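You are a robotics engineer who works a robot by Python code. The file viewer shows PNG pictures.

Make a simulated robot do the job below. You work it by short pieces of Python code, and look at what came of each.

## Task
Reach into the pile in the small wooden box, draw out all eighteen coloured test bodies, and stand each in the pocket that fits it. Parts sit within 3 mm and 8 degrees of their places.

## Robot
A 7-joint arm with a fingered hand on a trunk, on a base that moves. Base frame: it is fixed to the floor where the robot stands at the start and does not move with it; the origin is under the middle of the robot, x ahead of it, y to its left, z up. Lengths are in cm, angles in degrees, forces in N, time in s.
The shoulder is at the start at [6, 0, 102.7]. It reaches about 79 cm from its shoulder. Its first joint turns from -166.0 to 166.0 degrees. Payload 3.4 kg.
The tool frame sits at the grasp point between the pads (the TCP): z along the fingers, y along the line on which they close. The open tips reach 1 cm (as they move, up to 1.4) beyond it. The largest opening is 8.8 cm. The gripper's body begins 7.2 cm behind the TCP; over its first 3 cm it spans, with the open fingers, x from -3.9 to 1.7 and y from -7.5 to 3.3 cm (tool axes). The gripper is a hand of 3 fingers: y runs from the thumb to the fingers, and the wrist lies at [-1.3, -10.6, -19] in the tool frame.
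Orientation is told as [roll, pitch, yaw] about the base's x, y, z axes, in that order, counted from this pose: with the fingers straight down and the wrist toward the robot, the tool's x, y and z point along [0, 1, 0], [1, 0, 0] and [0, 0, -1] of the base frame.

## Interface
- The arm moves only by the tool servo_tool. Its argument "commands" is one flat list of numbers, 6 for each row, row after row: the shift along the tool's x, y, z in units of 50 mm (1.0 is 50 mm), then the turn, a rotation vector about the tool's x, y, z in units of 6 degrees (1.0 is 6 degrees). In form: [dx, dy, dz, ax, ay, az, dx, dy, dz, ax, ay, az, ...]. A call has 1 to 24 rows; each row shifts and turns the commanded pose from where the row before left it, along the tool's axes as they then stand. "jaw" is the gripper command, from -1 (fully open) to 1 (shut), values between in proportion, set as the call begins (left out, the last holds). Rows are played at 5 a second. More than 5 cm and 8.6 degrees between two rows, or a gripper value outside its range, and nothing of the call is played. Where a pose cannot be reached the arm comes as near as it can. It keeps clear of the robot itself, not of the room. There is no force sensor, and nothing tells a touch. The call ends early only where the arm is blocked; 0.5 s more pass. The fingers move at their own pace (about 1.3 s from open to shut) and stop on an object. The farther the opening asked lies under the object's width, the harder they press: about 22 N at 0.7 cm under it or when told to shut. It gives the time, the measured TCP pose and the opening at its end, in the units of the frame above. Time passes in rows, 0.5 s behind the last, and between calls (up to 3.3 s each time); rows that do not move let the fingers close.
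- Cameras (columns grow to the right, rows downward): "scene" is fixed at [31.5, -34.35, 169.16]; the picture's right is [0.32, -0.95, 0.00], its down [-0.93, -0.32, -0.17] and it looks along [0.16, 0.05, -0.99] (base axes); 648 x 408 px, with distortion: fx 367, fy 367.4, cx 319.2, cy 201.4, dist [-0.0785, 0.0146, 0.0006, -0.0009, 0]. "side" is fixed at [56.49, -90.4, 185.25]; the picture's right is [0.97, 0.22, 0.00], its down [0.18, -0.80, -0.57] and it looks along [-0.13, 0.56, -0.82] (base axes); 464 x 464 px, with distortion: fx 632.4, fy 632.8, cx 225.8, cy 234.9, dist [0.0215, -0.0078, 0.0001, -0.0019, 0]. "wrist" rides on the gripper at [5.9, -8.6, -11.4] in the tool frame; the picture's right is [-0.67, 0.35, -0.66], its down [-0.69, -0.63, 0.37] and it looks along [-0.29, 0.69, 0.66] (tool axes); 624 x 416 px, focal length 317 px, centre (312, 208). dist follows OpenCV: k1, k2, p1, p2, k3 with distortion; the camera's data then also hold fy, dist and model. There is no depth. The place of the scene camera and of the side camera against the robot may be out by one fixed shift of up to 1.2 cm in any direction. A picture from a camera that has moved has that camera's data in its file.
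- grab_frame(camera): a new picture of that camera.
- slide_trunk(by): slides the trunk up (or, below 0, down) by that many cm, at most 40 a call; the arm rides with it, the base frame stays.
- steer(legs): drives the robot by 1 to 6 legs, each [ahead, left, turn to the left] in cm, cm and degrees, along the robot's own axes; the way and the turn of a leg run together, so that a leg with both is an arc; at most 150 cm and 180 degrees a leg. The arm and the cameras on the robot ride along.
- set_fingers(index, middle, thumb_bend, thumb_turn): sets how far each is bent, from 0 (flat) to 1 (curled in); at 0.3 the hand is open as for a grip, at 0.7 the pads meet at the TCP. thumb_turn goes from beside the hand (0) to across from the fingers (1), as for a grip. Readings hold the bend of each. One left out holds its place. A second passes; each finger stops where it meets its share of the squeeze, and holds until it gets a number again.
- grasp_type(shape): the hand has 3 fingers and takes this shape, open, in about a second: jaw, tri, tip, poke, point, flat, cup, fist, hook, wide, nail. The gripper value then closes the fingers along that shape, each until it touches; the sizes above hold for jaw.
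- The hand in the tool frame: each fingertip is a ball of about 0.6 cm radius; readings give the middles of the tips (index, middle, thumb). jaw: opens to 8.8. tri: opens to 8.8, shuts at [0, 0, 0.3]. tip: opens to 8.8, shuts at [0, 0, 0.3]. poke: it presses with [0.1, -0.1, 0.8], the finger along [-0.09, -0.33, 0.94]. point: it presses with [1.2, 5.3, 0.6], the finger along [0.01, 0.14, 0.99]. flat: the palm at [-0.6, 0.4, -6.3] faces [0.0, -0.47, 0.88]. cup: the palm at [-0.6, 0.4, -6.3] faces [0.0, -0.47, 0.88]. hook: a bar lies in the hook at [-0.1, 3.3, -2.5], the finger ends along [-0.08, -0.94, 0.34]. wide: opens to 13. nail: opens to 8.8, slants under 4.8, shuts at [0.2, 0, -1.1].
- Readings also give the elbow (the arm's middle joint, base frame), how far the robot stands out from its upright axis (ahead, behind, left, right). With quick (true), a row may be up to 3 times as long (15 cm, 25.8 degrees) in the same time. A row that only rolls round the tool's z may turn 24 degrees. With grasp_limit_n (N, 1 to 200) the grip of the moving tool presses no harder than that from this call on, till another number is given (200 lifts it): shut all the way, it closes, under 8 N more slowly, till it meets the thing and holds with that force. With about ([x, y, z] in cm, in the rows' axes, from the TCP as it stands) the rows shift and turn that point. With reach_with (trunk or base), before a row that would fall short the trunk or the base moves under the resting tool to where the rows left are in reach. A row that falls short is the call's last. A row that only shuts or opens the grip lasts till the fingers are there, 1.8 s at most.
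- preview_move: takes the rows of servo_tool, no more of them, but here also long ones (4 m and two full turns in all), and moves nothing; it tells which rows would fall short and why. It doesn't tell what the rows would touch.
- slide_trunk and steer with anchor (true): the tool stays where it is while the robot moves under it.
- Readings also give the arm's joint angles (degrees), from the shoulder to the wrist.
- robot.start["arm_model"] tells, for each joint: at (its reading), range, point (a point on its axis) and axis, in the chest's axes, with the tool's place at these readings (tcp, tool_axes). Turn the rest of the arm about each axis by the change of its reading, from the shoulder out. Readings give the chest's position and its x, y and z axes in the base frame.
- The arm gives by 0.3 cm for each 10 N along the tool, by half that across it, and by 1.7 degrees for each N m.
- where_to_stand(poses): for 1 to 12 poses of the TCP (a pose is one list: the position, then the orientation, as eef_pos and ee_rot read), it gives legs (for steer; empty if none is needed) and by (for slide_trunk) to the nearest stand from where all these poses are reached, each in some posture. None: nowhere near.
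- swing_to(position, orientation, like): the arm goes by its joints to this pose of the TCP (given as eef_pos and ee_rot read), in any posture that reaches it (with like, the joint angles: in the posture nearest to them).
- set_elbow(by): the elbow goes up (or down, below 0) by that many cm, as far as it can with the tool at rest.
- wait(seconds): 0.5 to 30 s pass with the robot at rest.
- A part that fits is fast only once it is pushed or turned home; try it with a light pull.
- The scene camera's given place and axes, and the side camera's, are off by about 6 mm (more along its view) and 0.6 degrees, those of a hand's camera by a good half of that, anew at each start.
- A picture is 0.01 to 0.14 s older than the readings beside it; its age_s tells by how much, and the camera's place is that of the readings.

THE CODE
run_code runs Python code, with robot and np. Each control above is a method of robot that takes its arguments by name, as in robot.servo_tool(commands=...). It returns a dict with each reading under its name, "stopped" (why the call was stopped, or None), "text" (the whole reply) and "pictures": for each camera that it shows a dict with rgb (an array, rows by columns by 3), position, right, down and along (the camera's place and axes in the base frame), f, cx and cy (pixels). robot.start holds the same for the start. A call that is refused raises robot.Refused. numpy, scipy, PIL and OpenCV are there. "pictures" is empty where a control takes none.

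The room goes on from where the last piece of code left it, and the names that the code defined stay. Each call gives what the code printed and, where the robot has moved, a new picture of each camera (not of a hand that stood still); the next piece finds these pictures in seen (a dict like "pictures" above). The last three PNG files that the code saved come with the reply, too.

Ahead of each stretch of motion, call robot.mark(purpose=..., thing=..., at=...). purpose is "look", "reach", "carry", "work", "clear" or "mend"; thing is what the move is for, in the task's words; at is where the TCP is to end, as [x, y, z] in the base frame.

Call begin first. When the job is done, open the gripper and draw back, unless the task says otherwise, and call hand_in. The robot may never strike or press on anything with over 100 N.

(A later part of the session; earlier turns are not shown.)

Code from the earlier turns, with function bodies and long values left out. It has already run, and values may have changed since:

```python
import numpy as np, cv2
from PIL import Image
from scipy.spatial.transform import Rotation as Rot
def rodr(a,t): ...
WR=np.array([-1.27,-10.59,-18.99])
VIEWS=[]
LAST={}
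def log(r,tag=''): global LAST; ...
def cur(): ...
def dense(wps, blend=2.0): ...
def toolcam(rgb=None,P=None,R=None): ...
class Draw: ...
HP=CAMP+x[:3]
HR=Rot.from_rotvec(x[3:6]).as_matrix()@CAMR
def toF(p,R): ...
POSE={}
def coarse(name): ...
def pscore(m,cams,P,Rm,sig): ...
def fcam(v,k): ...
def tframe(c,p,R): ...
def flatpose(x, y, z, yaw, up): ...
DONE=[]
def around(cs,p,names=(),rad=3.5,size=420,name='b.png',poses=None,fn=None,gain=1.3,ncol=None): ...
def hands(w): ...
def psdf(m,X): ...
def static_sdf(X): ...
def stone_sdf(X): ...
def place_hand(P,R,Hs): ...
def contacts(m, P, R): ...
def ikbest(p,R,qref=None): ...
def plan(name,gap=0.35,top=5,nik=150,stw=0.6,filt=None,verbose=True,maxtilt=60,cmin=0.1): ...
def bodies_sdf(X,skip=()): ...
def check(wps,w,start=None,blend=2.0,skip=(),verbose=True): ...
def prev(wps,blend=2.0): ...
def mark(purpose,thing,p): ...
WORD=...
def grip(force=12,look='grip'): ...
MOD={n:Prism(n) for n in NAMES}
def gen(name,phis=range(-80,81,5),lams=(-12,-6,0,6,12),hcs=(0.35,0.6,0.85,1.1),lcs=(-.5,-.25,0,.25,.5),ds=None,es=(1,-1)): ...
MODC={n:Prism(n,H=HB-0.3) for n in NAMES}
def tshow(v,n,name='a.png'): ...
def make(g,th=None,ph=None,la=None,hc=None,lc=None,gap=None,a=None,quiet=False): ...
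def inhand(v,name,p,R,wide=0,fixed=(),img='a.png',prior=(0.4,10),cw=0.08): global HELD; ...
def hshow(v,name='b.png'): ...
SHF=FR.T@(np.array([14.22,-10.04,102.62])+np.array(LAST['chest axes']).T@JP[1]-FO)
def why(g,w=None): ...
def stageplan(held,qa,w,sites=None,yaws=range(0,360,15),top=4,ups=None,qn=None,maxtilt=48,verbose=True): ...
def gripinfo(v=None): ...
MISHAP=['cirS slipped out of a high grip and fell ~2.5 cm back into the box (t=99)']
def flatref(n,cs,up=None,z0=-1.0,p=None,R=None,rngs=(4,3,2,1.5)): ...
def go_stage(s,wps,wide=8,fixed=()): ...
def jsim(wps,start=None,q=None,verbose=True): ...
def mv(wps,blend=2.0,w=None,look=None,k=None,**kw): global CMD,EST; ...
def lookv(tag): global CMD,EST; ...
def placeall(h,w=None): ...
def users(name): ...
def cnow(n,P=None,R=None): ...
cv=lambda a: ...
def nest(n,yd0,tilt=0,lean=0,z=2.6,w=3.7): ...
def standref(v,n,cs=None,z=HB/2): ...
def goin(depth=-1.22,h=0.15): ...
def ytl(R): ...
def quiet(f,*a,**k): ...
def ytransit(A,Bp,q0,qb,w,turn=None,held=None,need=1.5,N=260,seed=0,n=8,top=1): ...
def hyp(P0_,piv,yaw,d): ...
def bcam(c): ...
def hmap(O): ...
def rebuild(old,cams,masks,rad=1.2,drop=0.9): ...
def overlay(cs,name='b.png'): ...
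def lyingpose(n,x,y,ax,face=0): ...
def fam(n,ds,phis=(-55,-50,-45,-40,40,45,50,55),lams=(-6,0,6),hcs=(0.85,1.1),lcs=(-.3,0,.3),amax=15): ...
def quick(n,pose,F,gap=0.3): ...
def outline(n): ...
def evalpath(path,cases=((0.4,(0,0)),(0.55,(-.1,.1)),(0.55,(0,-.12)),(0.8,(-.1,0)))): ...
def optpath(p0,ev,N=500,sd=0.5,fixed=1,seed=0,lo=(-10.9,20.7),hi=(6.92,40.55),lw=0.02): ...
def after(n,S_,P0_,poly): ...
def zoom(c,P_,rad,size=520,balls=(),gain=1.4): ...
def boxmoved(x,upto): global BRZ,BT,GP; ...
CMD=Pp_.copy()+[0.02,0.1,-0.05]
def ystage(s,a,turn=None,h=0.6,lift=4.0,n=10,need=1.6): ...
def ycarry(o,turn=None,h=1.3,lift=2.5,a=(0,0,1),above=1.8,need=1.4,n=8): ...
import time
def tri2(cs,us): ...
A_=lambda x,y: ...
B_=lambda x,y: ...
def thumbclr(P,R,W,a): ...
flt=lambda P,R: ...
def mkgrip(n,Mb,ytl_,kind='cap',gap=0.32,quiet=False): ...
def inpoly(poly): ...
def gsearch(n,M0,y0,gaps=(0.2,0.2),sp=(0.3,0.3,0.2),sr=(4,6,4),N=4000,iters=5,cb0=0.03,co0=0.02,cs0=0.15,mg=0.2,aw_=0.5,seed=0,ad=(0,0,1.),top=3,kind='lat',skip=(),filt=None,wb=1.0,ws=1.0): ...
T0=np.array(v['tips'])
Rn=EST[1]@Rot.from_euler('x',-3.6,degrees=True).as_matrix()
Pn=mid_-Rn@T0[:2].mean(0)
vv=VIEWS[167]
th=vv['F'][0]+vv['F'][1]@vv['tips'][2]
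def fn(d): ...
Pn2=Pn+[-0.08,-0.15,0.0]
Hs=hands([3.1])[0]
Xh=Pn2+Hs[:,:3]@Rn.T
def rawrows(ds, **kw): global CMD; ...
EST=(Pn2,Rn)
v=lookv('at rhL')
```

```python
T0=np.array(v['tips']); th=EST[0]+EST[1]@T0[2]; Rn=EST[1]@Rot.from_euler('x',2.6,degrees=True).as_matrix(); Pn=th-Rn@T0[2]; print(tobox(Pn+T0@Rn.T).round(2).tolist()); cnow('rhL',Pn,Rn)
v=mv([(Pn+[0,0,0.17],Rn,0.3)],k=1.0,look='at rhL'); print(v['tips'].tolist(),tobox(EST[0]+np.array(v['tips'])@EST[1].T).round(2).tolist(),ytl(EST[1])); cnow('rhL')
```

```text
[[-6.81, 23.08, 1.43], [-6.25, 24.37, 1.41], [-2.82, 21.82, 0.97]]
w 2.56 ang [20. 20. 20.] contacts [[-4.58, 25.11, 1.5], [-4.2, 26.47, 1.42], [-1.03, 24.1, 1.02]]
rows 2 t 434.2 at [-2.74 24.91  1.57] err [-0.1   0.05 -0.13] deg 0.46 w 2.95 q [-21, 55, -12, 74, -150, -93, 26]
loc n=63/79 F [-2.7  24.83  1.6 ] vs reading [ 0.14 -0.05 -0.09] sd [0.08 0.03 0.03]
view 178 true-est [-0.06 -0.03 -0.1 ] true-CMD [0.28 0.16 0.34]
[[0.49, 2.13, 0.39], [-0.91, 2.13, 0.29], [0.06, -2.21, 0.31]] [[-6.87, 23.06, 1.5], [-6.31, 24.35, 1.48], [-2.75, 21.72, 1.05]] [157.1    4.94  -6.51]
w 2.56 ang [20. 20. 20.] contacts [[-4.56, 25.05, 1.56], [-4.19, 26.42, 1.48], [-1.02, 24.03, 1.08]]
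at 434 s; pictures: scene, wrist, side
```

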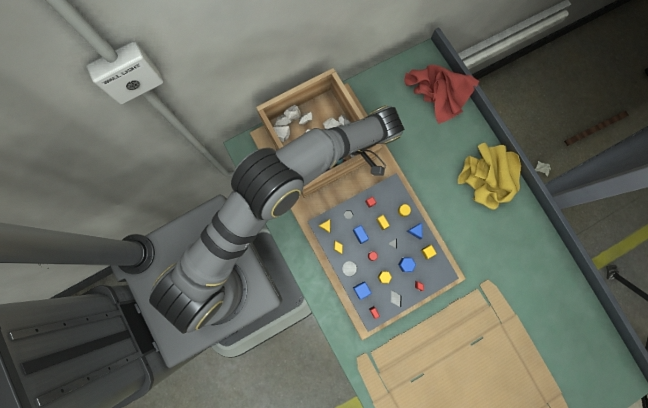

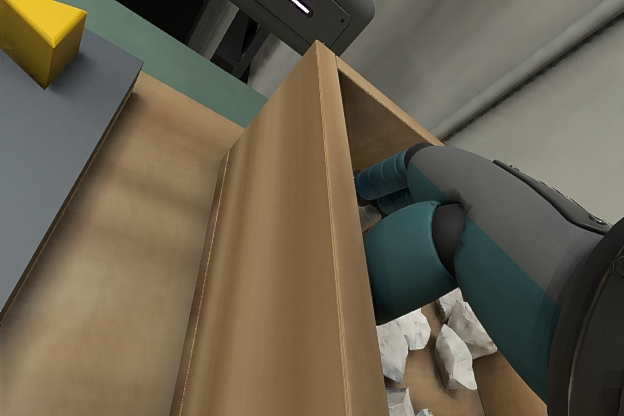

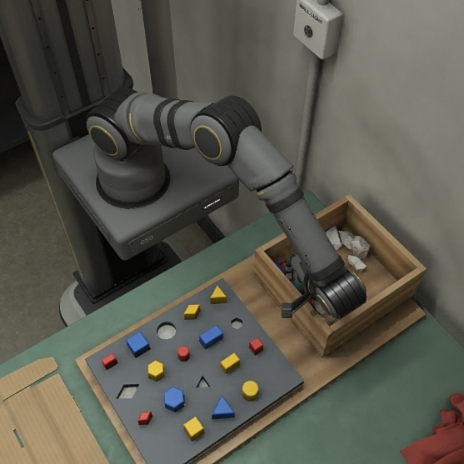

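```python
v=grip(7); Tn=EST[0]+np.array(v['tips'])@EST[1].T; print(tobox(Tn).round(2).tolist()); p_,R_=POSE['rhL']; print('gaps',psdf(MOD['rhL'],(Tn-p_)@R_)-.58, ((Tn-p_)@R_).round(2).tolist()); tshow(v,'rhL')
```

```text
grip t 435.3 w 2.21 [[0.41, 1.65, 0.26], [-0.91, 1.79, 0.33], [0.02, -1.89, 0.36]] [0.61, 0.59, 0.6, 1.0]
loc n=57/72 F [-2.65 24.78  1.57] vs reading [ 0.18 -0.02 -0.05] sd [0.08 0.03 0.03]
view 179 true-est [ 0.05 -0.05 -0.03] true-CMD [0.33 0.11 0.31]
[[-6.34, 22.9, 1.54], [-5.96, 24.16, 1.37], [-2.98, 21.84, 1.0]]
gaps [-0.2  -0.26  0.07] [[-1.72, -0.21, -0.01], [-1.58, -0.31, -1.33], [0.63, 2.47, 0.02]]
tips [[0.41, 1.65, 0.26], [-0.91, 1.79, 0.33], [0.02, -1.89, 0.36]]
at 435 s; pictures: scene, wrist, side, a.png
```

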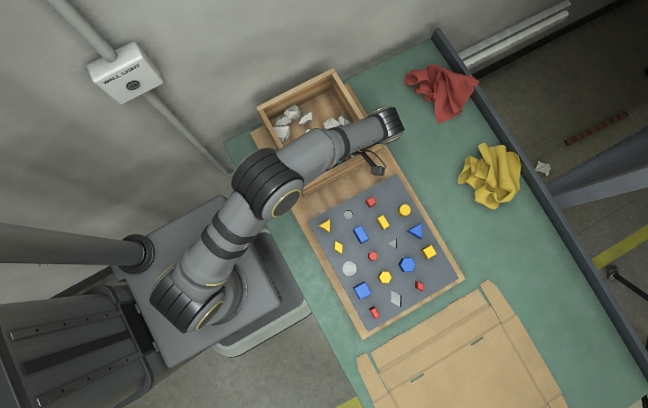

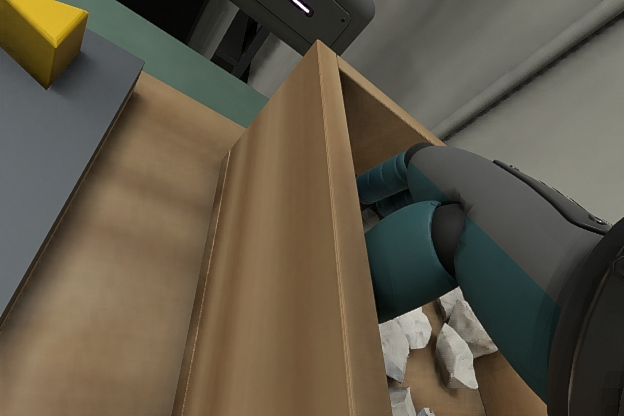

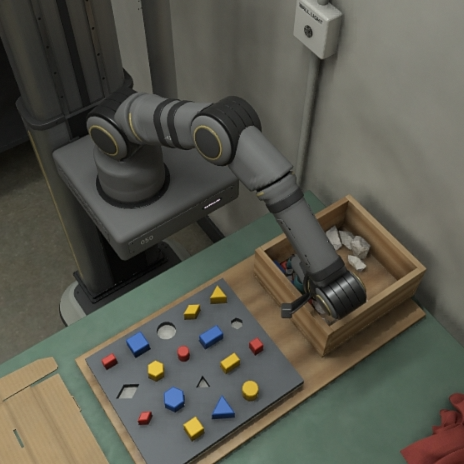

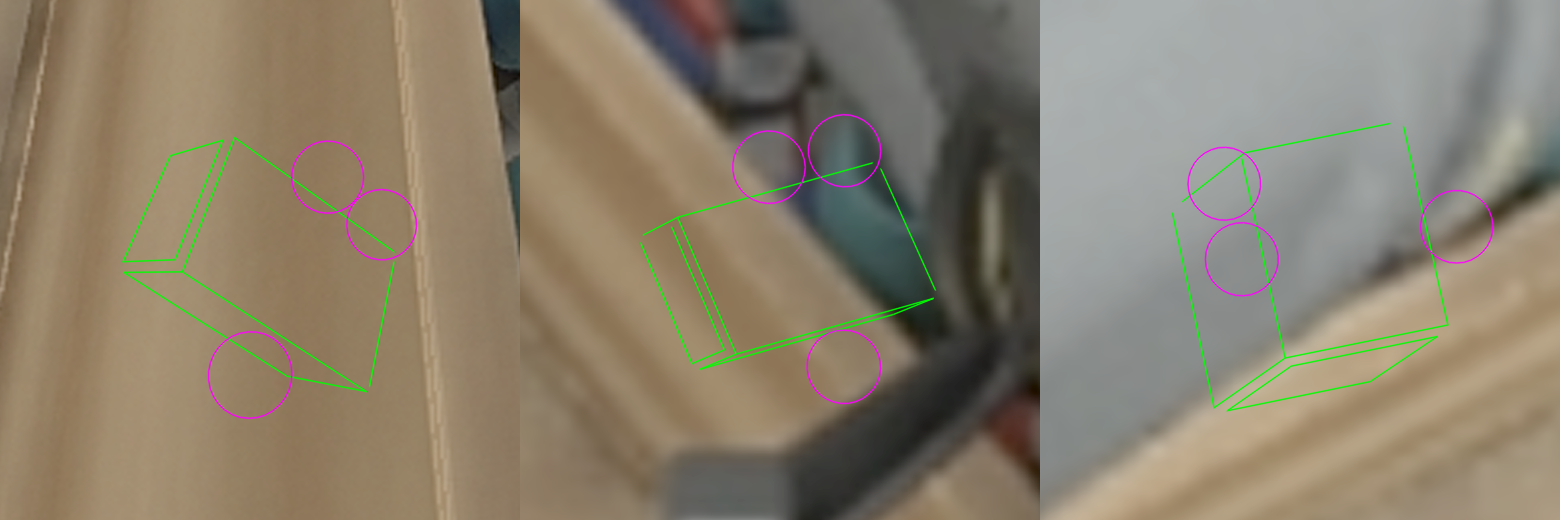

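```python
p_=POSE['rhL'][0]+[0.13,-0.04,0]; HELD=('rhL',EST[1].T@(p_-EST[0]),EST[1].T@POSE['rhL'][1])
mark('carry',WORD['rhL'],EST[0]+[0.15,0.35,2.4]); v=mv([(EST[0]+[0.05,0.05,0.8],EST[1],0.6),(EST[0]+[0.15,0.35,2.4],EST[1],1.0)],look='lift rhL',k=0.4); print(LAST['fingertips'],LAST['width']); hshow(v)
```

```text
rows 4 t 436.7 at [-2.57 25.39  3.88] err [-0.07  0.26 -0.09] deg 0.21 w 2.13 q [-21, 53, -12, 72, -150, -96, 28]
loc n=79/88 F [-2.43 25.34  3.88] vs reading [ 0.17 -0.03 -0.  ] sd [0.07 0.02 0.04]
view 180 true-est [ 0.07  0.21 -0.09] true-CMD [0.21 0.25 0.03]
[[0.41, 1.65, 0.26], [-1.01, 1.84, 0.36], [0.01, -1.66, 0.28]] 2.13
at 437 s; pictures: scene, wrist, side, b.png
```

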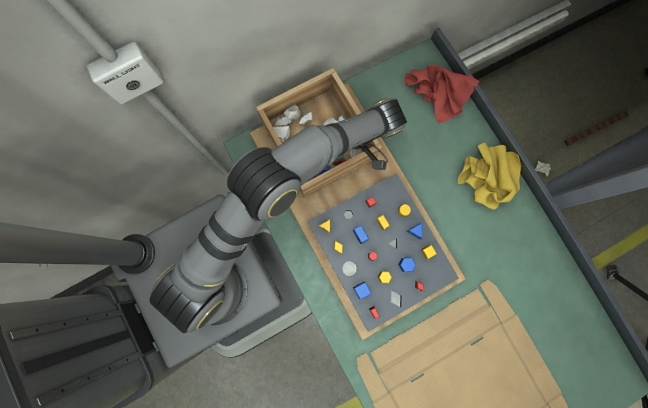

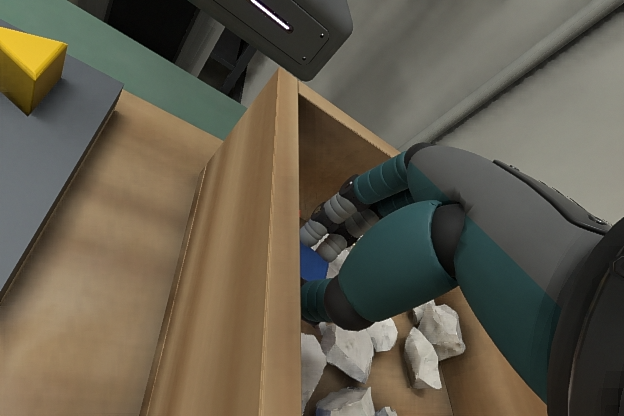

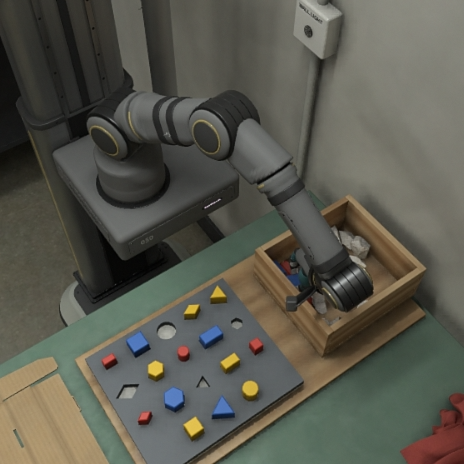

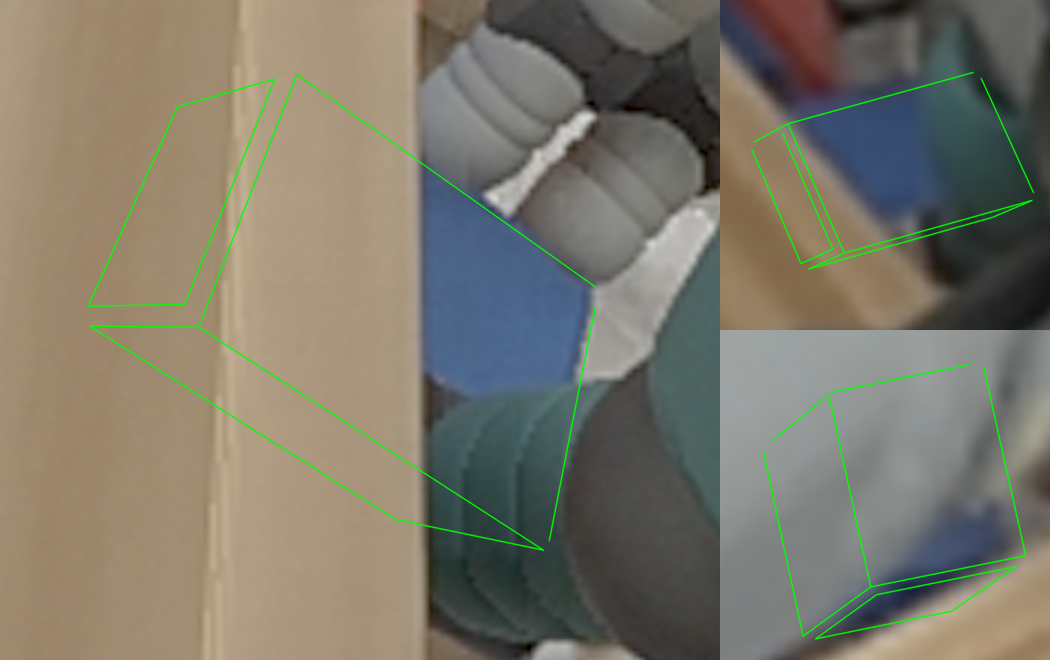

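```python
n_,ph_,Rh_=HELD; Tt=np.array(v['tips']); ax=Rh_[:,2]*np.sign(Rh_[0,2]); piv_=Tt[:2].mean(0)+[0,-0.55,0.15]
ct=toolcam(v['pics']['wrist']['rgb'],HP,HR); pf,Rf=v['F']; fx=[tframe(fcam(v,k),pf,Rf) for k in('side','scene')]
for an_ in (-19,19):
    Q_=rodr(ax,np.radians(an_)); p1,R1=piv_+Q_@(ph_-piv_),Q_@Rh_; print(an_,'gaps',psdf(MOD['rhL'],(Tt-p1)@R1)-.58,'normals',(MOD['rhL'].N[:4]@R1.T).round(2).tolist())
```

```text
-19 gaps [-0.09 -0.19  0.04] normals [[-0.13, -0.78, 0.6], [0.05, -0.2, -0.98], [0.13, 0.78, -0.6], [-0.05, 0.2, 0.98]]
19 gaps [-0.11 -0.1  -0.08] normals [[-0.11, -0.99, -0.01], [0.12, 0.44, -0.89], [0.11, 0.99, 0.01], [-0.12, -0.44, 0.89]]
at 437 s; pictures: none, as the robot has not moved
```

```python
Q_=rodr(ax,np.radians(17)); inhand(v,'rhL',piv_+Q_@(ph_-piv_),Q_@Rh_,wide=0,fixed=('side','scene'),cw=0.1,prior=(0.3,6)); gripinfo(v)
pb=(Tt-HELD[1])@HELD[2]; print(MODC['rhL'].pg.round(2)); 
for t_ in pb:
    d_=np.linalg.norm(MODC['rhL'].pg-t_[:2],axis=1); print(t_.round(2),'vertex dist',d_.round(2),'along-face margin %.2f'%np.sqrt(max(d_.min()**2-(psdf(MODC['rhL'],t_[None])[0])**2,0)))
```

```text
inhand [0.19 0.43 1.49] shift [0.02 0.39 0.35] rot [-8.61  2.41  6.12] [(18, 242), (15, 245), (15, 242)] gaps [0.02 0.09 0.02]
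tips in body [[-1.98, -0.17, 0.26], [-2.02, -0.26, -1.14], [0.67, 2.31, -0.24]] axis in tool [1.   0.   0.04] tips [[0.41, 1.65, 0.26], [-1.01, 1.84, 0.36], [0.01, -1.66, 0.28]]
[[ 1.4   0.  ]
 [ 0.    2.24]
 [-1.4  -0.  ]
 [-0.   -2.24]]
[-1.74  0.1   0.17] vertex dist [3.14 2.76 0.35 2.91] along-face margin 0.00
[-1.78 -0.15 -1.25] vertex dist [3.18 2.98 0.4  2.75] along-face margin 0.00
[ 0.74  2.29 -0.23] vertex dist [2.38 0.74 3.14 4.59] along-face margin 0.35
at 437 s; pictures: a.png
```

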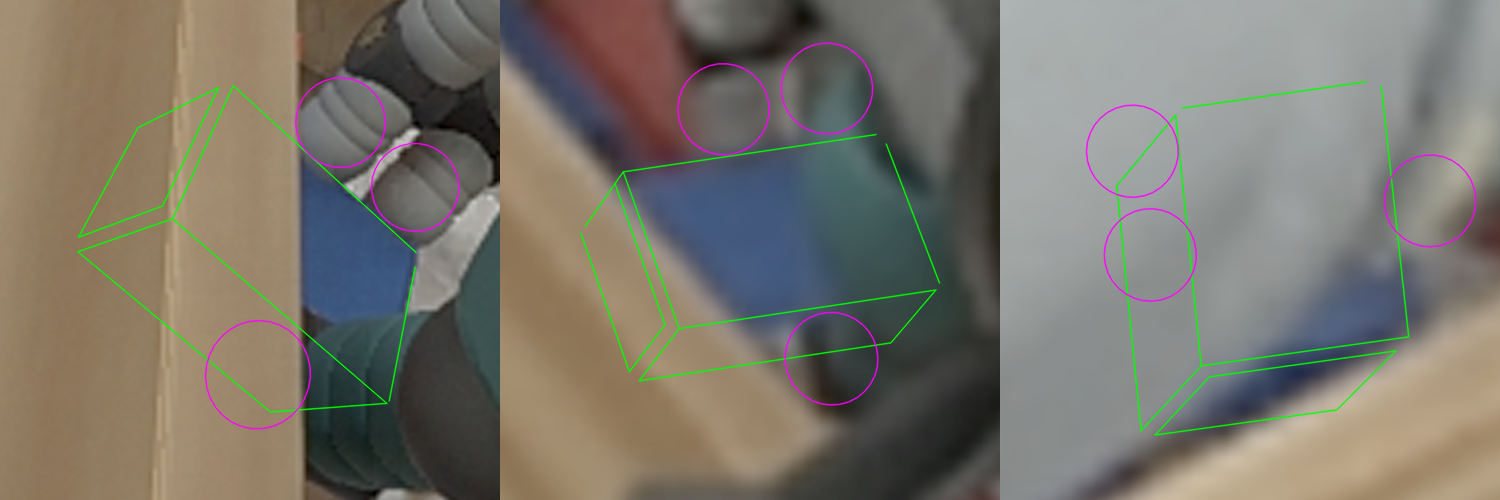

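```python
v_old=v; r=log(robot.wait(seconds=2.0)); v=lookv('lift rhL'); print(LAST['fingertips'],LAST['width'])
a=Draw(v_old['cam'],(285,215,355,300),9,1.5); b=Draw(v['cam'],(285,215,355,300),9,1.5); Image.fromarray(np.hstack([a.im,b.im])).save('a.png')
```

```text
loc n=80/89 F [-2.45 25.35  3.88] vs reading [ 0.16 -0.01  0.01] sd [0.07 0.02 0.04]
view 181 true-est [-0.02  0.01 -0.  ] true-CMD [0.14 0.21 0.02]
[[0.41, 1.65, 0.26], [-1.01, 1.84, 0.36], [0.0, -1.83, 0.34]] 2.16
at 439 s; pictures: scene, wrist, side, a.png
```

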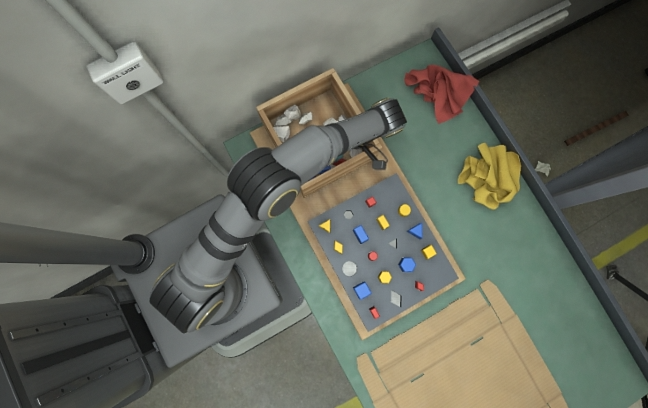

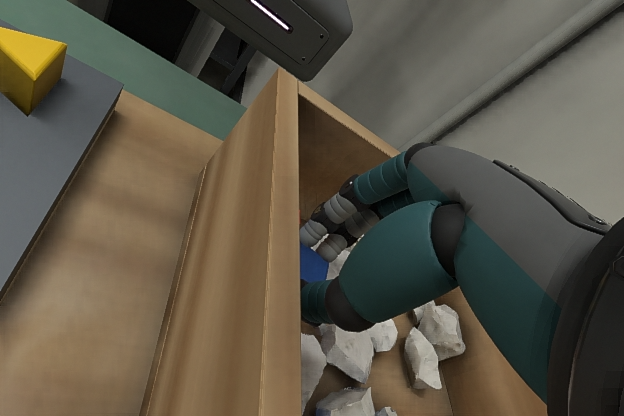

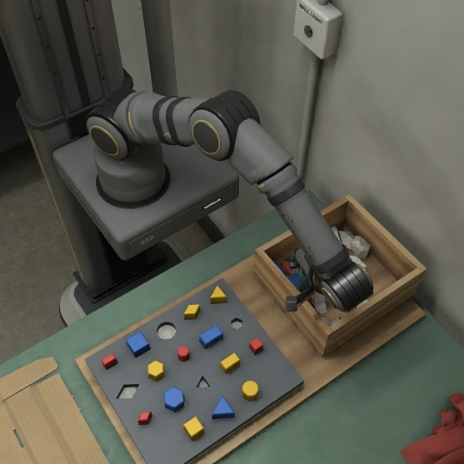

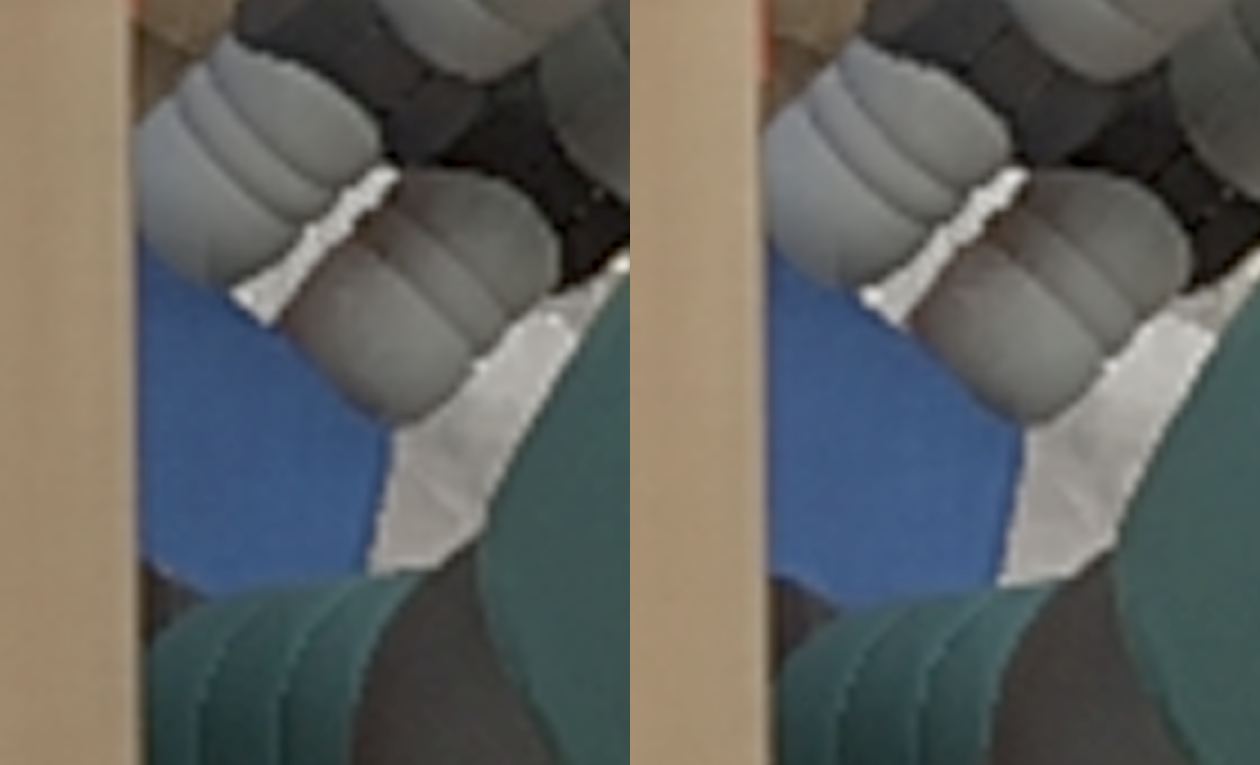

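```python
HELD=(n_,ph_,Rh_)
sp_=stageplan(HELD,np.array(LAST['joint angles']),LAST['width'],sites=[(9.6,11.6),(10.0,12.0),(9.6,-11.8)],qn=np.array([-5,45,15,100,30,60,-130.]),top=8)
```

```text
758 (9.6, 11.6) yaw 90 up 148 c1.7 tip1.23 ydir -7>-0>-45 G [-44.96, -40.0, 0.0, 0.7, 0.15] ang [13, 13] tip0.33 c0.8 pc0.2 [-31, 34, -36, 120, -42, -19, 62] [17, 52, -8, 105, -72, -65, 80] [14, 37, 3, 113, 98, -52, -92]
758 (10.0, 12.0) yaw 90 up 148 c2.0 tip1.23 ydir -7>-0>-45 G [-44.96, -40.0, 0.0, 0.7, 0.15] ang [13, 13] tip0.33 c0.7 pc0.2 [-31, 35, -36, 119, -42, -19, 63] [16, 52, -8, 104, -71, -65, 81] [14, 37, 3, 113, 98, -52, -92]
781 (9.6, -11.8) yaw 75 up 148 c1.9 tip1.23 ydir -22>-15>-45 G [-44.96, -40.0, 0.0, 0.7, 0.15] ang [13, 13] tip0.33 c0.8 pc0.2 [15, 39, -20, 105, -68, -20, 73] [46, 63, -4, 78, -89, -66, 96] [14, 37, 3, 113, 98, -52, -92]
792 (9.6, 11.6) yaw 75 up 148 c1.8 tip1.23 ydir -22>-15>-45 G [-44.96, -40.0, 0.0, 0.7, 0.15] ang [13, 13] tip0.33 c0.7 pc0.2 [-38, 35, -38, 120, 1, -9, 37] [22, 46, 1, 117, -53, -57, 67] [14, 37, 3, 113, 98, -52, -92]
802 (9.6, -11.8) yaw 90 up 148 c1.8 tip1.23 ydir -7>-0>135 G [-44.96, -35.0, 0.0, 0.7, 0.3] ang [13, 13] tip0.48 c0.9 pc0.2 [36, 40, 0, 100, -94, -23, 76] [48, 80, -2, 47, -104, -82, 111] [43, 61, -8, 66, -148, -98, -24]
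808 (10.0, 12.0) yaw 75 up 148 c2.1 tip1.23 ydir -22>-15>-45 G [-44.96, -40.0, 0.0, 0.7, 0.15] ang [13, 13] tip0.33 c0.7 pc0.2 [-6, 29, -1, 119, 55, -17, -30] [21, 46, 1, 117, -52, -57, 67] [14, 37, 3, 113, 98, -52, -92]
809 (9.6, -11.8) yaw 0 up 148 c1.0 tip1.23 ydir -97>-90>-45 G [-44.96, -40.0, 0.0, 0.7, 0.15] ang [13, 13] tip0.33 c0.4 pc0.2 [16, 49, 6, 83, 119, -58, -54] [18, 46, 1, 117, 37, -55, 42] [14, 37, 3, 113, 98, -52, -92]
at 439 s; pictures: none, as the robot has not moved
```

```python
s=sp_[1]; s['q']=np.array([-5,33,0,117,-70,-18,85.]); wps,qe=ystage(s,[0.05,0.25,1],turn=-1,lift=1.5,n=14,need=1.8); print(np.array([np.r_[p_[0],ytl(p_[1])] for p_ in wps]).round(1)); print(len(dense([EST]+wps)[0]))
```

```text
ytransit cost 53 [ 0.3  0.   2.2 -0.8  9.7  8.4  0.8 -0.5] zmax 15.1 [-41.  33. -48. 120. -59. -19.  82.]
{'static': '1.14@0/125 s21', 'bodies': '0.89@0/125 s2', 'stones': '2.40@0/125 s1', 'held': [0.3, 0.8, 1.2, 2.6, 3.7, 4.4, 4.7, 4.8, 4.9, 4.7, 4.4, 3.9, 3.4, 3.0, 2.7, 2.1, 2.0, 2.4, 3.2, 4.1, 4.9, 4.1, 3.2, 1.6, 0.6]}
jsim step 15 travel [31, 41, 34, 50, 110, 98, 81] end [-30, 33, -34, 119, -42, -17, 61] margin 13 |q6|min 14 arm clr 2.0 elbow [-23.  18.  44.]
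every row is in reach
[[ -2.4  25.6   5.  157.    5.   -6.6]
 [ -2.4  25.7   5.3 157.    5.   -6.6]
 [ -1.6  25.1  10.8 146.1   6.8  -6.4]
 [ -0.6  24.4  13.1 134.8   8.6  -6.3]
 [  0.5  23.5  14.4 123.4  10.2  -6.1]
 [  1.5  22.5  15.  111.9  11.5  -6. ]
 [  2.6  21.6  15.1 100.3  12.5  -6. ]
 [  3.5  20.5  14.8  88.6  13.1  -6. ]
 [  4.5  19.5  14.1  76.9  13.3  -6. ]
 [  5.3  18.4  13.3  65.2  13.1  -6. ]
 [  6.1  17.3  12.2  53.4  12.5  -6.1]
 [  6.9  16.3  11.   41.5  11.5  -6.3]
 [  7.6  15.2   9.7  29.7  10.2  -6.4]
 [  8.2  14.    8.4  17.8   8.6  -6.6]
 [  8.9  12.9   7.    5.9   6.8  -6.9]
 [  9.5  11.8   5.7  -6.    4.9  -7.1]
 [  9.5  11.8   3.2  -6.    4.9  -7.1]]
26
at 439 s; pictures: scene, wrist, side
```

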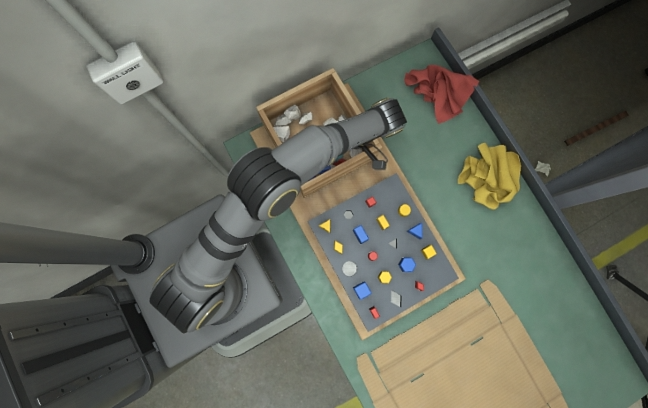

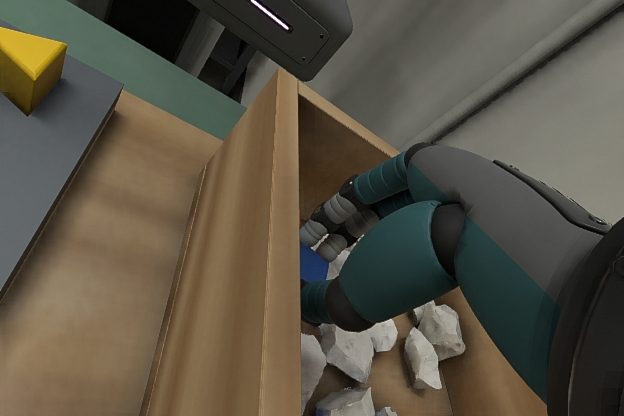

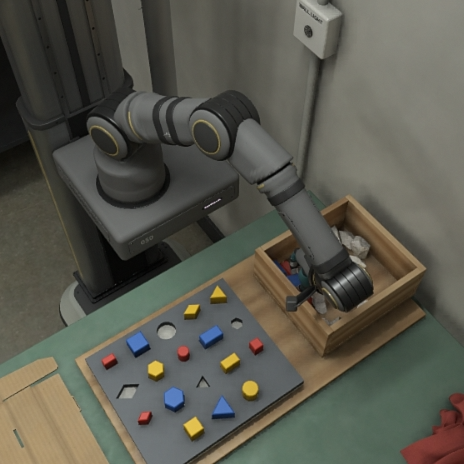

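```python
wps=[(wps[1][0],wps[1][1],2.0)]+wps[2:-1]+[(wps[-1][0]+[0,0,0.5],wps[-1][1],2.0)]; print(len(dense([EST]+wps)[0])-1); check(wps,LAST['width'])
v=go_stage(s,wps,wide=20,fixed=('side','scene'))
```

```text
25
{'static': '1.15@0/125 s21', 'bodies': '0.91@0/125 s2', 'stones': '2.44@0/125 s1', 'held': [0.3, 0.9, 1.4, 2.7, 3.8, 4.5, 4.8, 4.8, 4.8, 4.7, 4.4, 4.0, 3.4, 3.1, 2.7, 2.2, 1.9, 2.3, 3.0, 3.9, 4.8, 4.3, 3.5, 2.0, 1.1]}
rows 25 t 444.8 at [ 9.59 11.78  3.66] err [0.07 0.02 0.01] deg 0.46 w 0.13 q [-30, 32, -35, 120, -44, -17, 63]
loc n=117/121 F [ 9.49 11.67  3.77] vs reading [-0.03 -0.05  0.06] sd [0.03 0.02 0.03]
view 182 true-est [-0.04 -0.08  0.12] true-CMD [ 0.01 -0.01  0.12]
inhand [0.   0.28 1.23] shift [-0.17  0.   -0.2 ] rot [-3.07 -1.03  6.61] [(1, 242), (13, 239), (0, 239)] gaps [-0.74 -0.78 -0.84]
tips in body [[-1.21, -0.0, 0.41], [-1.13, -0.07, -0.98], [-0.24, 1.36, -0.1]] axis in tool [1.   0.   0.09] tips [[0.56, 0.65, 0.36], [-0.85, 0.73, 0.44], [0.01, -0.71, 0.3]]
body at [ 9.92 11.73  2.59] lowest 1.36 up [-0.87  0.49 -0.01]
at 445 s; pictures: scene, wrist, side, a.png
```

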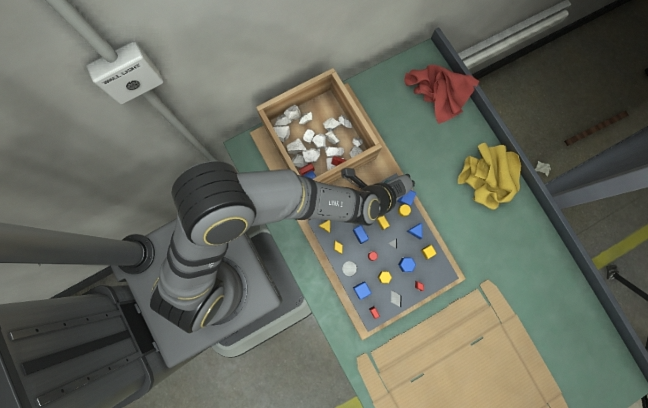

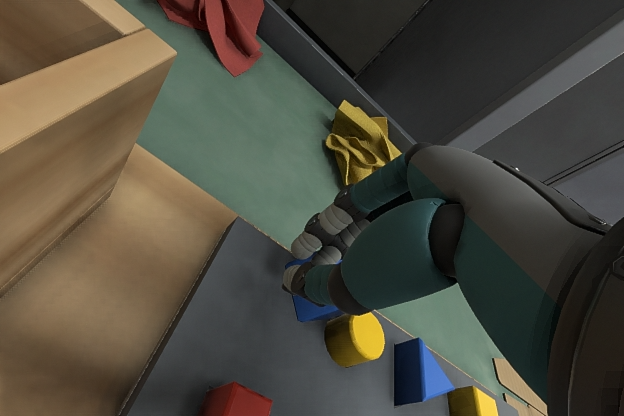

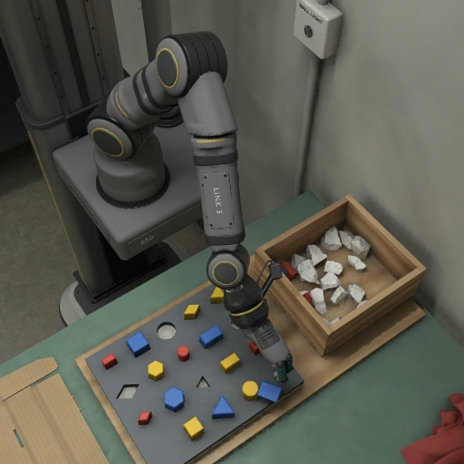

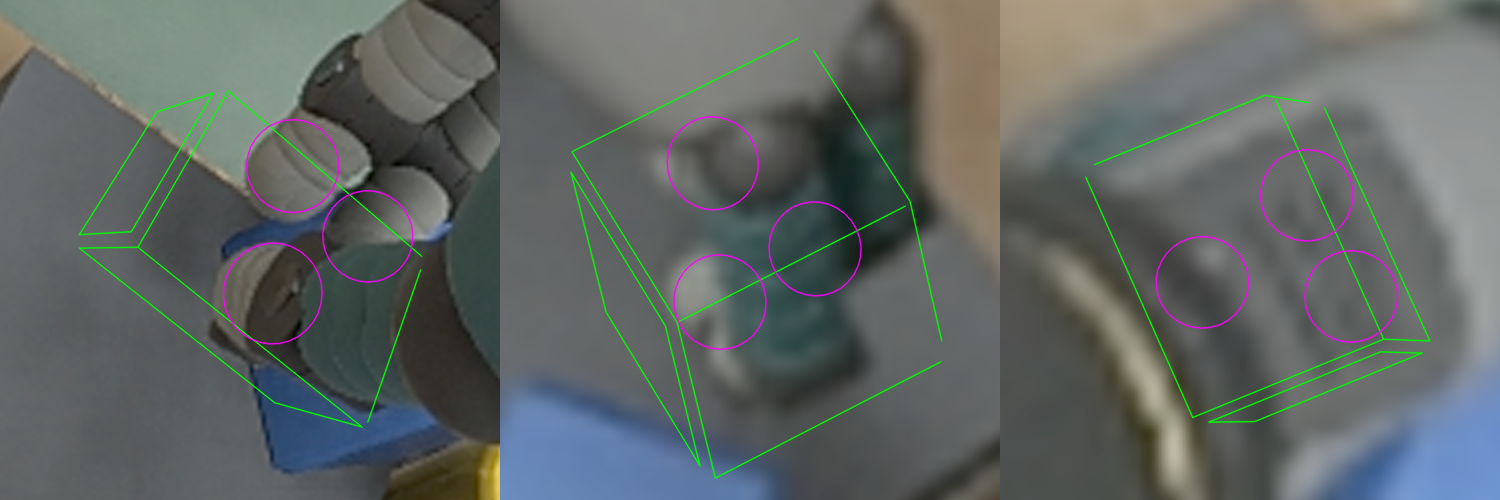

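```python
MISHAP.append('rhL slipped out of the side grip late in the carry and fell onto the plate beside cirM')
HELD=None
cs=[v['cam'],fcam(v,'side'),fcam(v,'scene')]
around(cs,np.array([11,8.5,1.0]),['cirM'],5,520,'a.png',gain=1.5)
```

```text
at 445 s; pictures: a.png
```

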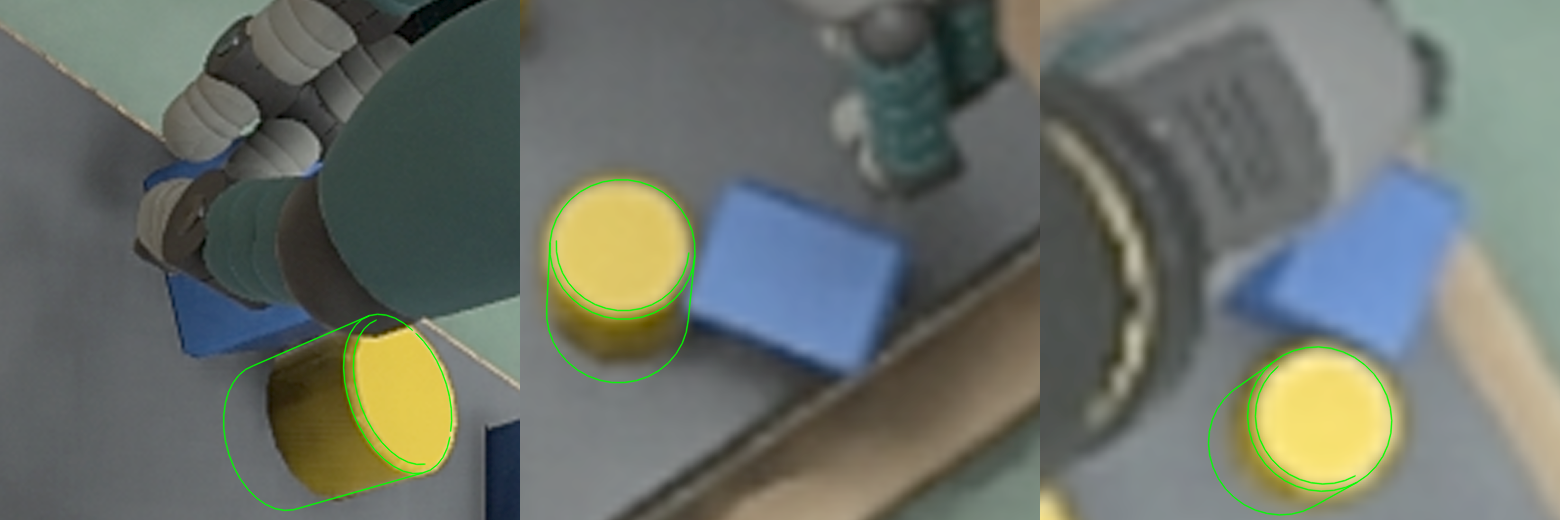

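```python
m_=coarse('rhL'); h_=2.375/2; Ps=[];Rs=[]
for up_ in (32,148):
    for yw in range(0,180,6):
        for x in np.arange(9.5,12.1,0.25):
            for y in np.arange(7.5,10.1,0.25):
                p_,R_=flatpose(x,y,h_,yw,up_); Ps.append(p_); Rs.append(R_)
Ps=np.array(Ps); Rs=np.array(Rs); sc=np.concatenate([pscore(m_,cs,Ps[i:i+2000],Rs[i:i+2000],0.2) for i in range(0,len(Ps),2000)]); j=np.argsort(-sc)[:4]; print(sc[j],Ps[j],[Rs[k][:,2].round(2) for k in j])
POSE['rhL']=(Ps[j[0]],Rs[j[0]]); flatref('rhL',cs,z0=0.0); print((MODC['rhL'].V@POSE['rhL'][1].T+POSE['rhL'][0]).round(2).tolist())
around(cs,POSE['rhL'][0],['rhL'],4,520,'a.png',gain=1.5)
```

```text
[24.45 24.04 22.69 19.57] [[11.5   8.5   1.19]
 [11.5   8.5   1.19]
 [11.5   8.5   1.19]
 [11.25  8.5   1.19]] [array([0.74, 0.67, 0.  ]), array([0.81, 0.59, 0.  ]), array([0.87, 0.5 , 0.  ]), array([0.87, 0.5 , 0.  ])]
rhL [11.48  8.46  1.19] moved [-0.02 -0.04  0.  ] axis [ 0.83  0.56 -0.  ] [(27, 239), (100, 242), (72, 239)]
[[12.43, 9.99, 2.38], [13.91, 7.79, 2.38], [13.26, 8.75, 0.0], [11.79, 10.95, -0.0], [9.7, 8.16, 2.38], [11.17, 5.96, 2.38], [10.53, 6.92, 0.0], [9.06, 9.12, -0.0]]
at 445 s; pictures: a.png
```

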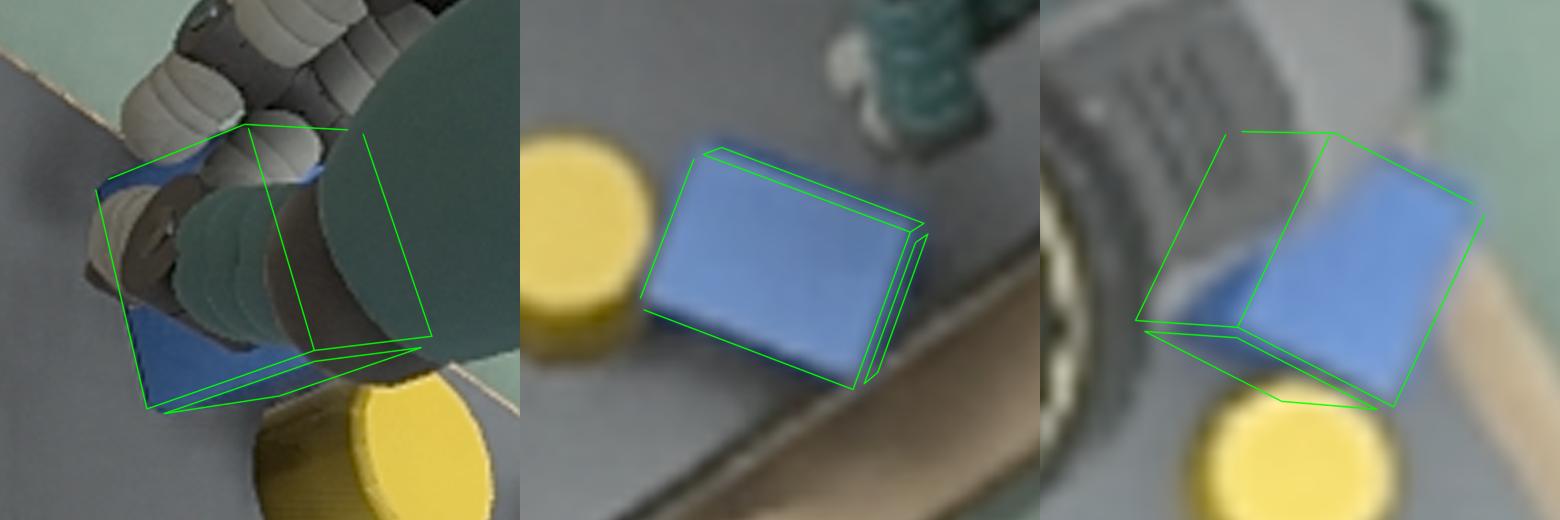

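```python
t=time.time(); pl_=plan('rhL',top=8); print(time.time()-t)
```

```text
rhL s0.17 G [147.96, 70.0, 0.0, 1.1, -0.75] w2.31 ang [0.0, 13.0] clr [ 0.61  0.6  14.46] pc0.17 dz0.00 tilt32 ydir-56>-32 [-2, 64, -1, 49, -19, 75, 54] [60, 56, -5, 105, 94, 76, -82]
rhL s0.15 G [147.96, 55.0, -12.0, 1.1, -0.15] w2.39 ang [12.0, 15.0] clr [ 0.65  0.42 13.49] pc0.30 dz0.00 tilt36 ydir-49>-42 [-6, 67, 6, 48, 140, -80, -124] [60, 44, -1, 122, 111, 63, -104]
rhL s-0.17 G [147.96, 75.0, 6.0, 1.1, -0.6] w2.32 ang [6.0, 12.0] clr [ 0.2   0.65 14.52] pc0.37 dz0.00 tilt35 ydir-58>-26 [2, 64, 1, 48, -13, 76, 53] [64, 61, -1, 97, 86, 79, -75]
rhL s-0.35 G [147.96, 80.0, 6.0, 1.1, -0.6] w2.32 ang [6.0, 13.0] clr [ 0.14  0.65 14.54] pc0.15 dz0.00 tilt33 ydir-57>-26 [-3, 59, -10, 56, -1, 68, 50] [64, 64, -1, 95, 87, 83, -74]
2.7202532291412354
at 445 s; pictures: none, as the robot has not moved
```

```python
g=pl_[1]
res_=[]
for th in (140,148):
  for ph in (45,50,55,60):
    for la in (-12,-6,0):
      for hc in (0.8,1.0):
        for lc in np.arange(-0.9,0.31,0.15):
            G,P,R=gen('rhL',ds=[th],es=(1,),phis=[ph],lams=[la],hcs=[hc],lcs=[lc]); P,w,an,C,y=contacts(MODC['rhL'],P,R)
            if an.max()>14 or C[0,:,2].max()>1.5: continue
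            h_=make(g,th,ph,la,hc,lc,quiet=True)
            if np.linalg.norm(h_['P']+h_['R']@WR-SHF)>55.3 or h_['clr'][0]<0.2 or h_['clr'][1]<0.2: continue
            mg=min(np.sqrt(np.clip(np.linalg.norm(MODC['rhL'].pg-c_[:2],axis=1).min()**2-.58**2,0,9)) for c_ in C[0])
            Hp=hands([h_['w']+0.9]); X=place_hand(h_['Pp'][None],h_['Rp'][None],Hp); r=Hp[...,3]; st=(static_sdf(X)-r)[0]; bd=(bodies_sdf(X,[m_ for m_ in POSE if m_ not in DONE])-r)[0]
            res_.append((min(mg,0.7)-an.max()/40+min(bd.min(),0.7)*0.7+min(h_['clr'][0],0.4)-h_['dz'],th,ph,la,hc,round(lc,2),round(mg,2),an.max().round(),h_['clr'][:2].round(2),round(bd.min(),2),round(st[3:].min(),2),round(np.linalg.norm(h_['P']+h_['R']@WR-SHF),1),C[0,:,2].round(2)))
res_.sort(key=lambda a:-a[0])
for r_ in res_[:10]: print(r_)
```

```text
(np.float64(0.9859526542846632), 140, 60, -6, 0.8, np.float64(-0.15), np.float64(0.91), np.float64(13.0), array([0.47, 1.79]), np.float64(0.32), np.float64(0.64), np.float64(54.1), array([1.42, 0.22, 0.81]))
(np.float64(0.9736254363268549), 140, 60, -6, 0.8, np.float64(-0.3), np.float64(0.75), np.float64(13.0), array([0.58, 1.82]), np.float64(0.3), np.float64(0.64), np.float64(54.2), array([1.42, 0.22, 0.81]))
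(np.float64(0.9699182228081077), 140, 60, -6, 0.8, np.float64(0.0), np.float64(0.85), np.float64(13.0), array([0.37, 1.77]), np.float64(0.34), np.float64(0.63), np.float64(54.1), array([1.42, 0.22, 0.81]))
(np.float64(0.8964002055975128), 140, 60, -6, 0.8, np.float64(0.15), np.float64(0.69), np.float64(13.0), array([0.28, 1.74]), np.float64(0.37), np.float64(0.63), np.float64(54.1), array([1.42, 0.21, 0.81]))
(np.float64(0.8524694400933587), 140, 60, -6, 0.8, np.float64(-0.45), np.float64(0.6), np.float64(13.0), array([0.7 , 1.84]), np.float64(0.27), np.float64(0.66), np.float64(54.2), array([1.42, 0.22, 0.81]))
(np.float64(0.6944767385107782), 140, 60, -6, 0.8, np.float64(0.3), np.float64(0.54), np.float64(13.0), array([0.21, 1.72]), np.float64(0.41), np.float64(0.63), np.float64(54.1), array([1.42, 0.21, 0.8 ]))
(np.float64(0.6804101550971535), 140, 60, -6, 0.8, np.float64(-0.6), np.float64(0.45), np.float64(13.0), array([0.82, 1.87]), np.float64(0.24), np.float64(0.69), np.float64(54.2), array([1.43, 0.22, 0.81]))
(np.float64(0.511986007302303), 140, 60, -6, 0.8, np.float64(-0.75), np.float64(0.29), np.float64(13.0), array([0.94, 1.9 ]), np.float64(0.22), np.float64(0.73), np.float64(54.2), array([1.43, 0.22, 0.81]))
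(np.float64(0.3474047792651156), 140, 60, -6, 0.8, np.float64(-0.9), np.float64(0.14), np.float64(13.0), array([1.07, 1.93]), np.float64(0.21), np.float64(0.78), np.float64(54.3), array([1.43, 0.22, 0.81]))
at 445 s; pictures: none, as the robot has not moved
```

```python
for a_ in ((140,60,-6,0.8,-0.2),(143,57,-6,0.85,-0.25),(145,56,-6,0.85,-0.3),(145,54,-9,0.85,-0.3)):
    h_=make(g,*a_); print('   reach %.1f'%np.linalg.norm(h_['P']+h_['R']@WR-SHF),ytl(h_['R']).round(),ikbest(h_['P'],h_['R'])); placeall(h_)
```

```text
G [140.   60.   -6.    0.8  -0.2] w2.43 ang [13. 13. 13.] axial [1.42 0.22 0.81] margin +x-x+z-z [0.6 0.8 0.8 0.8] clr [ 0.51  1.8  13.5 ] dz0.00 tips z [0.68 1.35 1.7 ]
   reach 54.2 [-46. -28.  14.] (array([  -4.97,   63.95,    6.1 ,   53.33,  138.88,  -77.12, -115.93]), np.float64(1.1126377255806832))
   k 0 ydir 135 tips 0.18 links 0.64 far 2.35 bodies -0.91@12 []
   k 1 ydir -45 tips 0.18 links 0.64 far 2.71 bodies 0.32@27 [([59, 46, -2, 122, 113, 65, -99], 2), ([59, 46, -2, 122, -67, -65, 81], 2)]
G [143.    57.    -6.     0.85  -0.25] w2.38 ang [11. 11. 11.] axial [1.46 0.3  0.85] margin +x-x+z-z [0.5 0.8 0.8 0.8] clr [ 0.47  1.88 13.64] dz0.00 tips z [0.61 1.33 1.83]
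   reach 55.3 [-43. -31.  19.] (array([  -5.07,   68.13,    5.75,   45.59,  141.04,  -81.78, -122.13]), np.float64(1.279533877929866))
   k 0 ydir 138 tips 0.26 links 0.78 far 2.88 bodies -0.67@12 []
   k 1 ydir -42 tips 0.26 links 0.78 far 3.33 bodies 0.56@21 [([61, 45, 0, 121, 108, 61, -99], 0), ([61, 45, 0, 121, -72, -61, 81], 0)]
G [145.    56.    -6.     0.85  -0.3 ] w2.36 ang [9. 9. 9.] axial [1.46 0.31 0.84] margin +x-x+z-z [0.6 0.8 0.8 0.8] clr [ 0.45  1.9  13.77] dz0.00 tips z [0.6  1.32 1.93]
   reach 55.9 [-42. -31.  21.] (array([ -8.89,  70.18,  -4.85,  41.55, -27.83,  82.27,  51.91]), np.float64(1.350867083050928))
   k 0 ydir 140 tips 0.27 links 0.81 far 3.03 bodies -0.61@12 []
   k 1 ydir -40 tips 0.27 links 0.81 far 3.58 bodies 0.62@21 [([63, 45, 1, 120, 105, 60, -98], 1), ([63, 45, 1, 120, -75, -60, 82], 1)]
G [145.    54.    -9.     0.85  -0.3 ] w2.39 ang [12. 12. 12.] axial [1.51 0.38 0.78] margin +x-x+z-z [0.5 0.8 0.8 0.7] clr [ 0.53  2.   13.72] dz0.00 tips z [0.65 1.41 1.86]
   reach 55.5 [-40. -33.  19.] (array([  -6.07,   69.1 ,    5.18,   44.43,  139.85,  -82.54, -124.51]), np.float64(1.3166441249809764))
   k 0 ydir 138 tips 0.37 links 0.96 far 3.24 bodies -0.64@13 []
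   k 1 ydir -42 tips 0.37 links 0.96 far 3.57 bodies 0.61@21 [([60, 43, -1, 123, 111, 61, -103], 1), ([60, 43, -1, 123, -69, -61, 77], 1)]
at 445 s; pictures: none, as the robot has not moved
```

```python
g=make(g,142,57,-6,0.85,-0.25,gap=0.5); W=g['w']+1.0; why(g); print(g['a'])
q=np.array(LAST['joint angles']); pre=(g['P']+g['a']*2.6,g['R']); qb=np.array([-6,64,0,50,-35,80,56.])
mid=ytransit(EST,pre,q,qb,W,n=6,need=1.0,N=300); wps=mid
check(wps,W); jsim(wps+[(g['P'],g['R'])]); prev(wps+[(g['P'],g['R'])]); print(np.array([np.r_[p_[0],ytl(p_[1])] for p_ in wps]).round(1))
```

```text
G [142.    57.    -6.     0.85  -0.25] w2.40 ang [11. 11. 11.] axial [1.46 0.3  0.85] margin +x-x+z-z [0.5 0.8 0.8 0.8] clr [ 0.55  1.95 13.52] dz0.00 tips z [0.64 1.36 1.8 ]
   static 0.55 back 0.0 sphere 0 [13.96  7.44  0.51];   bodies 1.95 back 0.0 sphere 1 [13.18  6.51  1.23];   self 0.30 back 1.2 sphere 1 [13.85  6.72  2.21];   stones 13.52 back 0.0 sphere 2 [10.98 10.7   1.94]; a [0.56 0.18 0.81]
[0.56 0.18 0.81]
ytransit cost 26 [-0.1 -0.3  2.3 -0.3  0.8  3.9 -2.6  0.2] zmax 4.5 [-13.  73. -14.  34. -21.  85.  50.]
{'static': '2.60@0/45 s2', 'bodies': '0.82@44/45 s0', 'stones': '12.34@0/45 s2'}
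jsim step 13 travel [19, 40, 27, 86, 28, 103, 26] end [-11, 68, -8, 47, -27, 79, 55] margin 27 |q6|min 3 arm clr 2.0 elbow [-14.  16.  30.]
every row is in reach
[[ 11.5  11.1   4.1 -15.5  -2.2  -2.3]
 [ 13.1  10.6   4.3 -22.2  -7.1   1.1]
 [ 14.2  10.1   4.5 -28.2 -12.2   4.6]
 [ 14.6   9.8   4.5 -33.7 -17.9   8.5]
 [ 14.4   9.6   4.2 -38.8 -24.2  12.9]
 [ 13.9   9.4   3.7 -43.8 -30.8  17.4]]
at 445 s; pictures: scene, wrist, side
```

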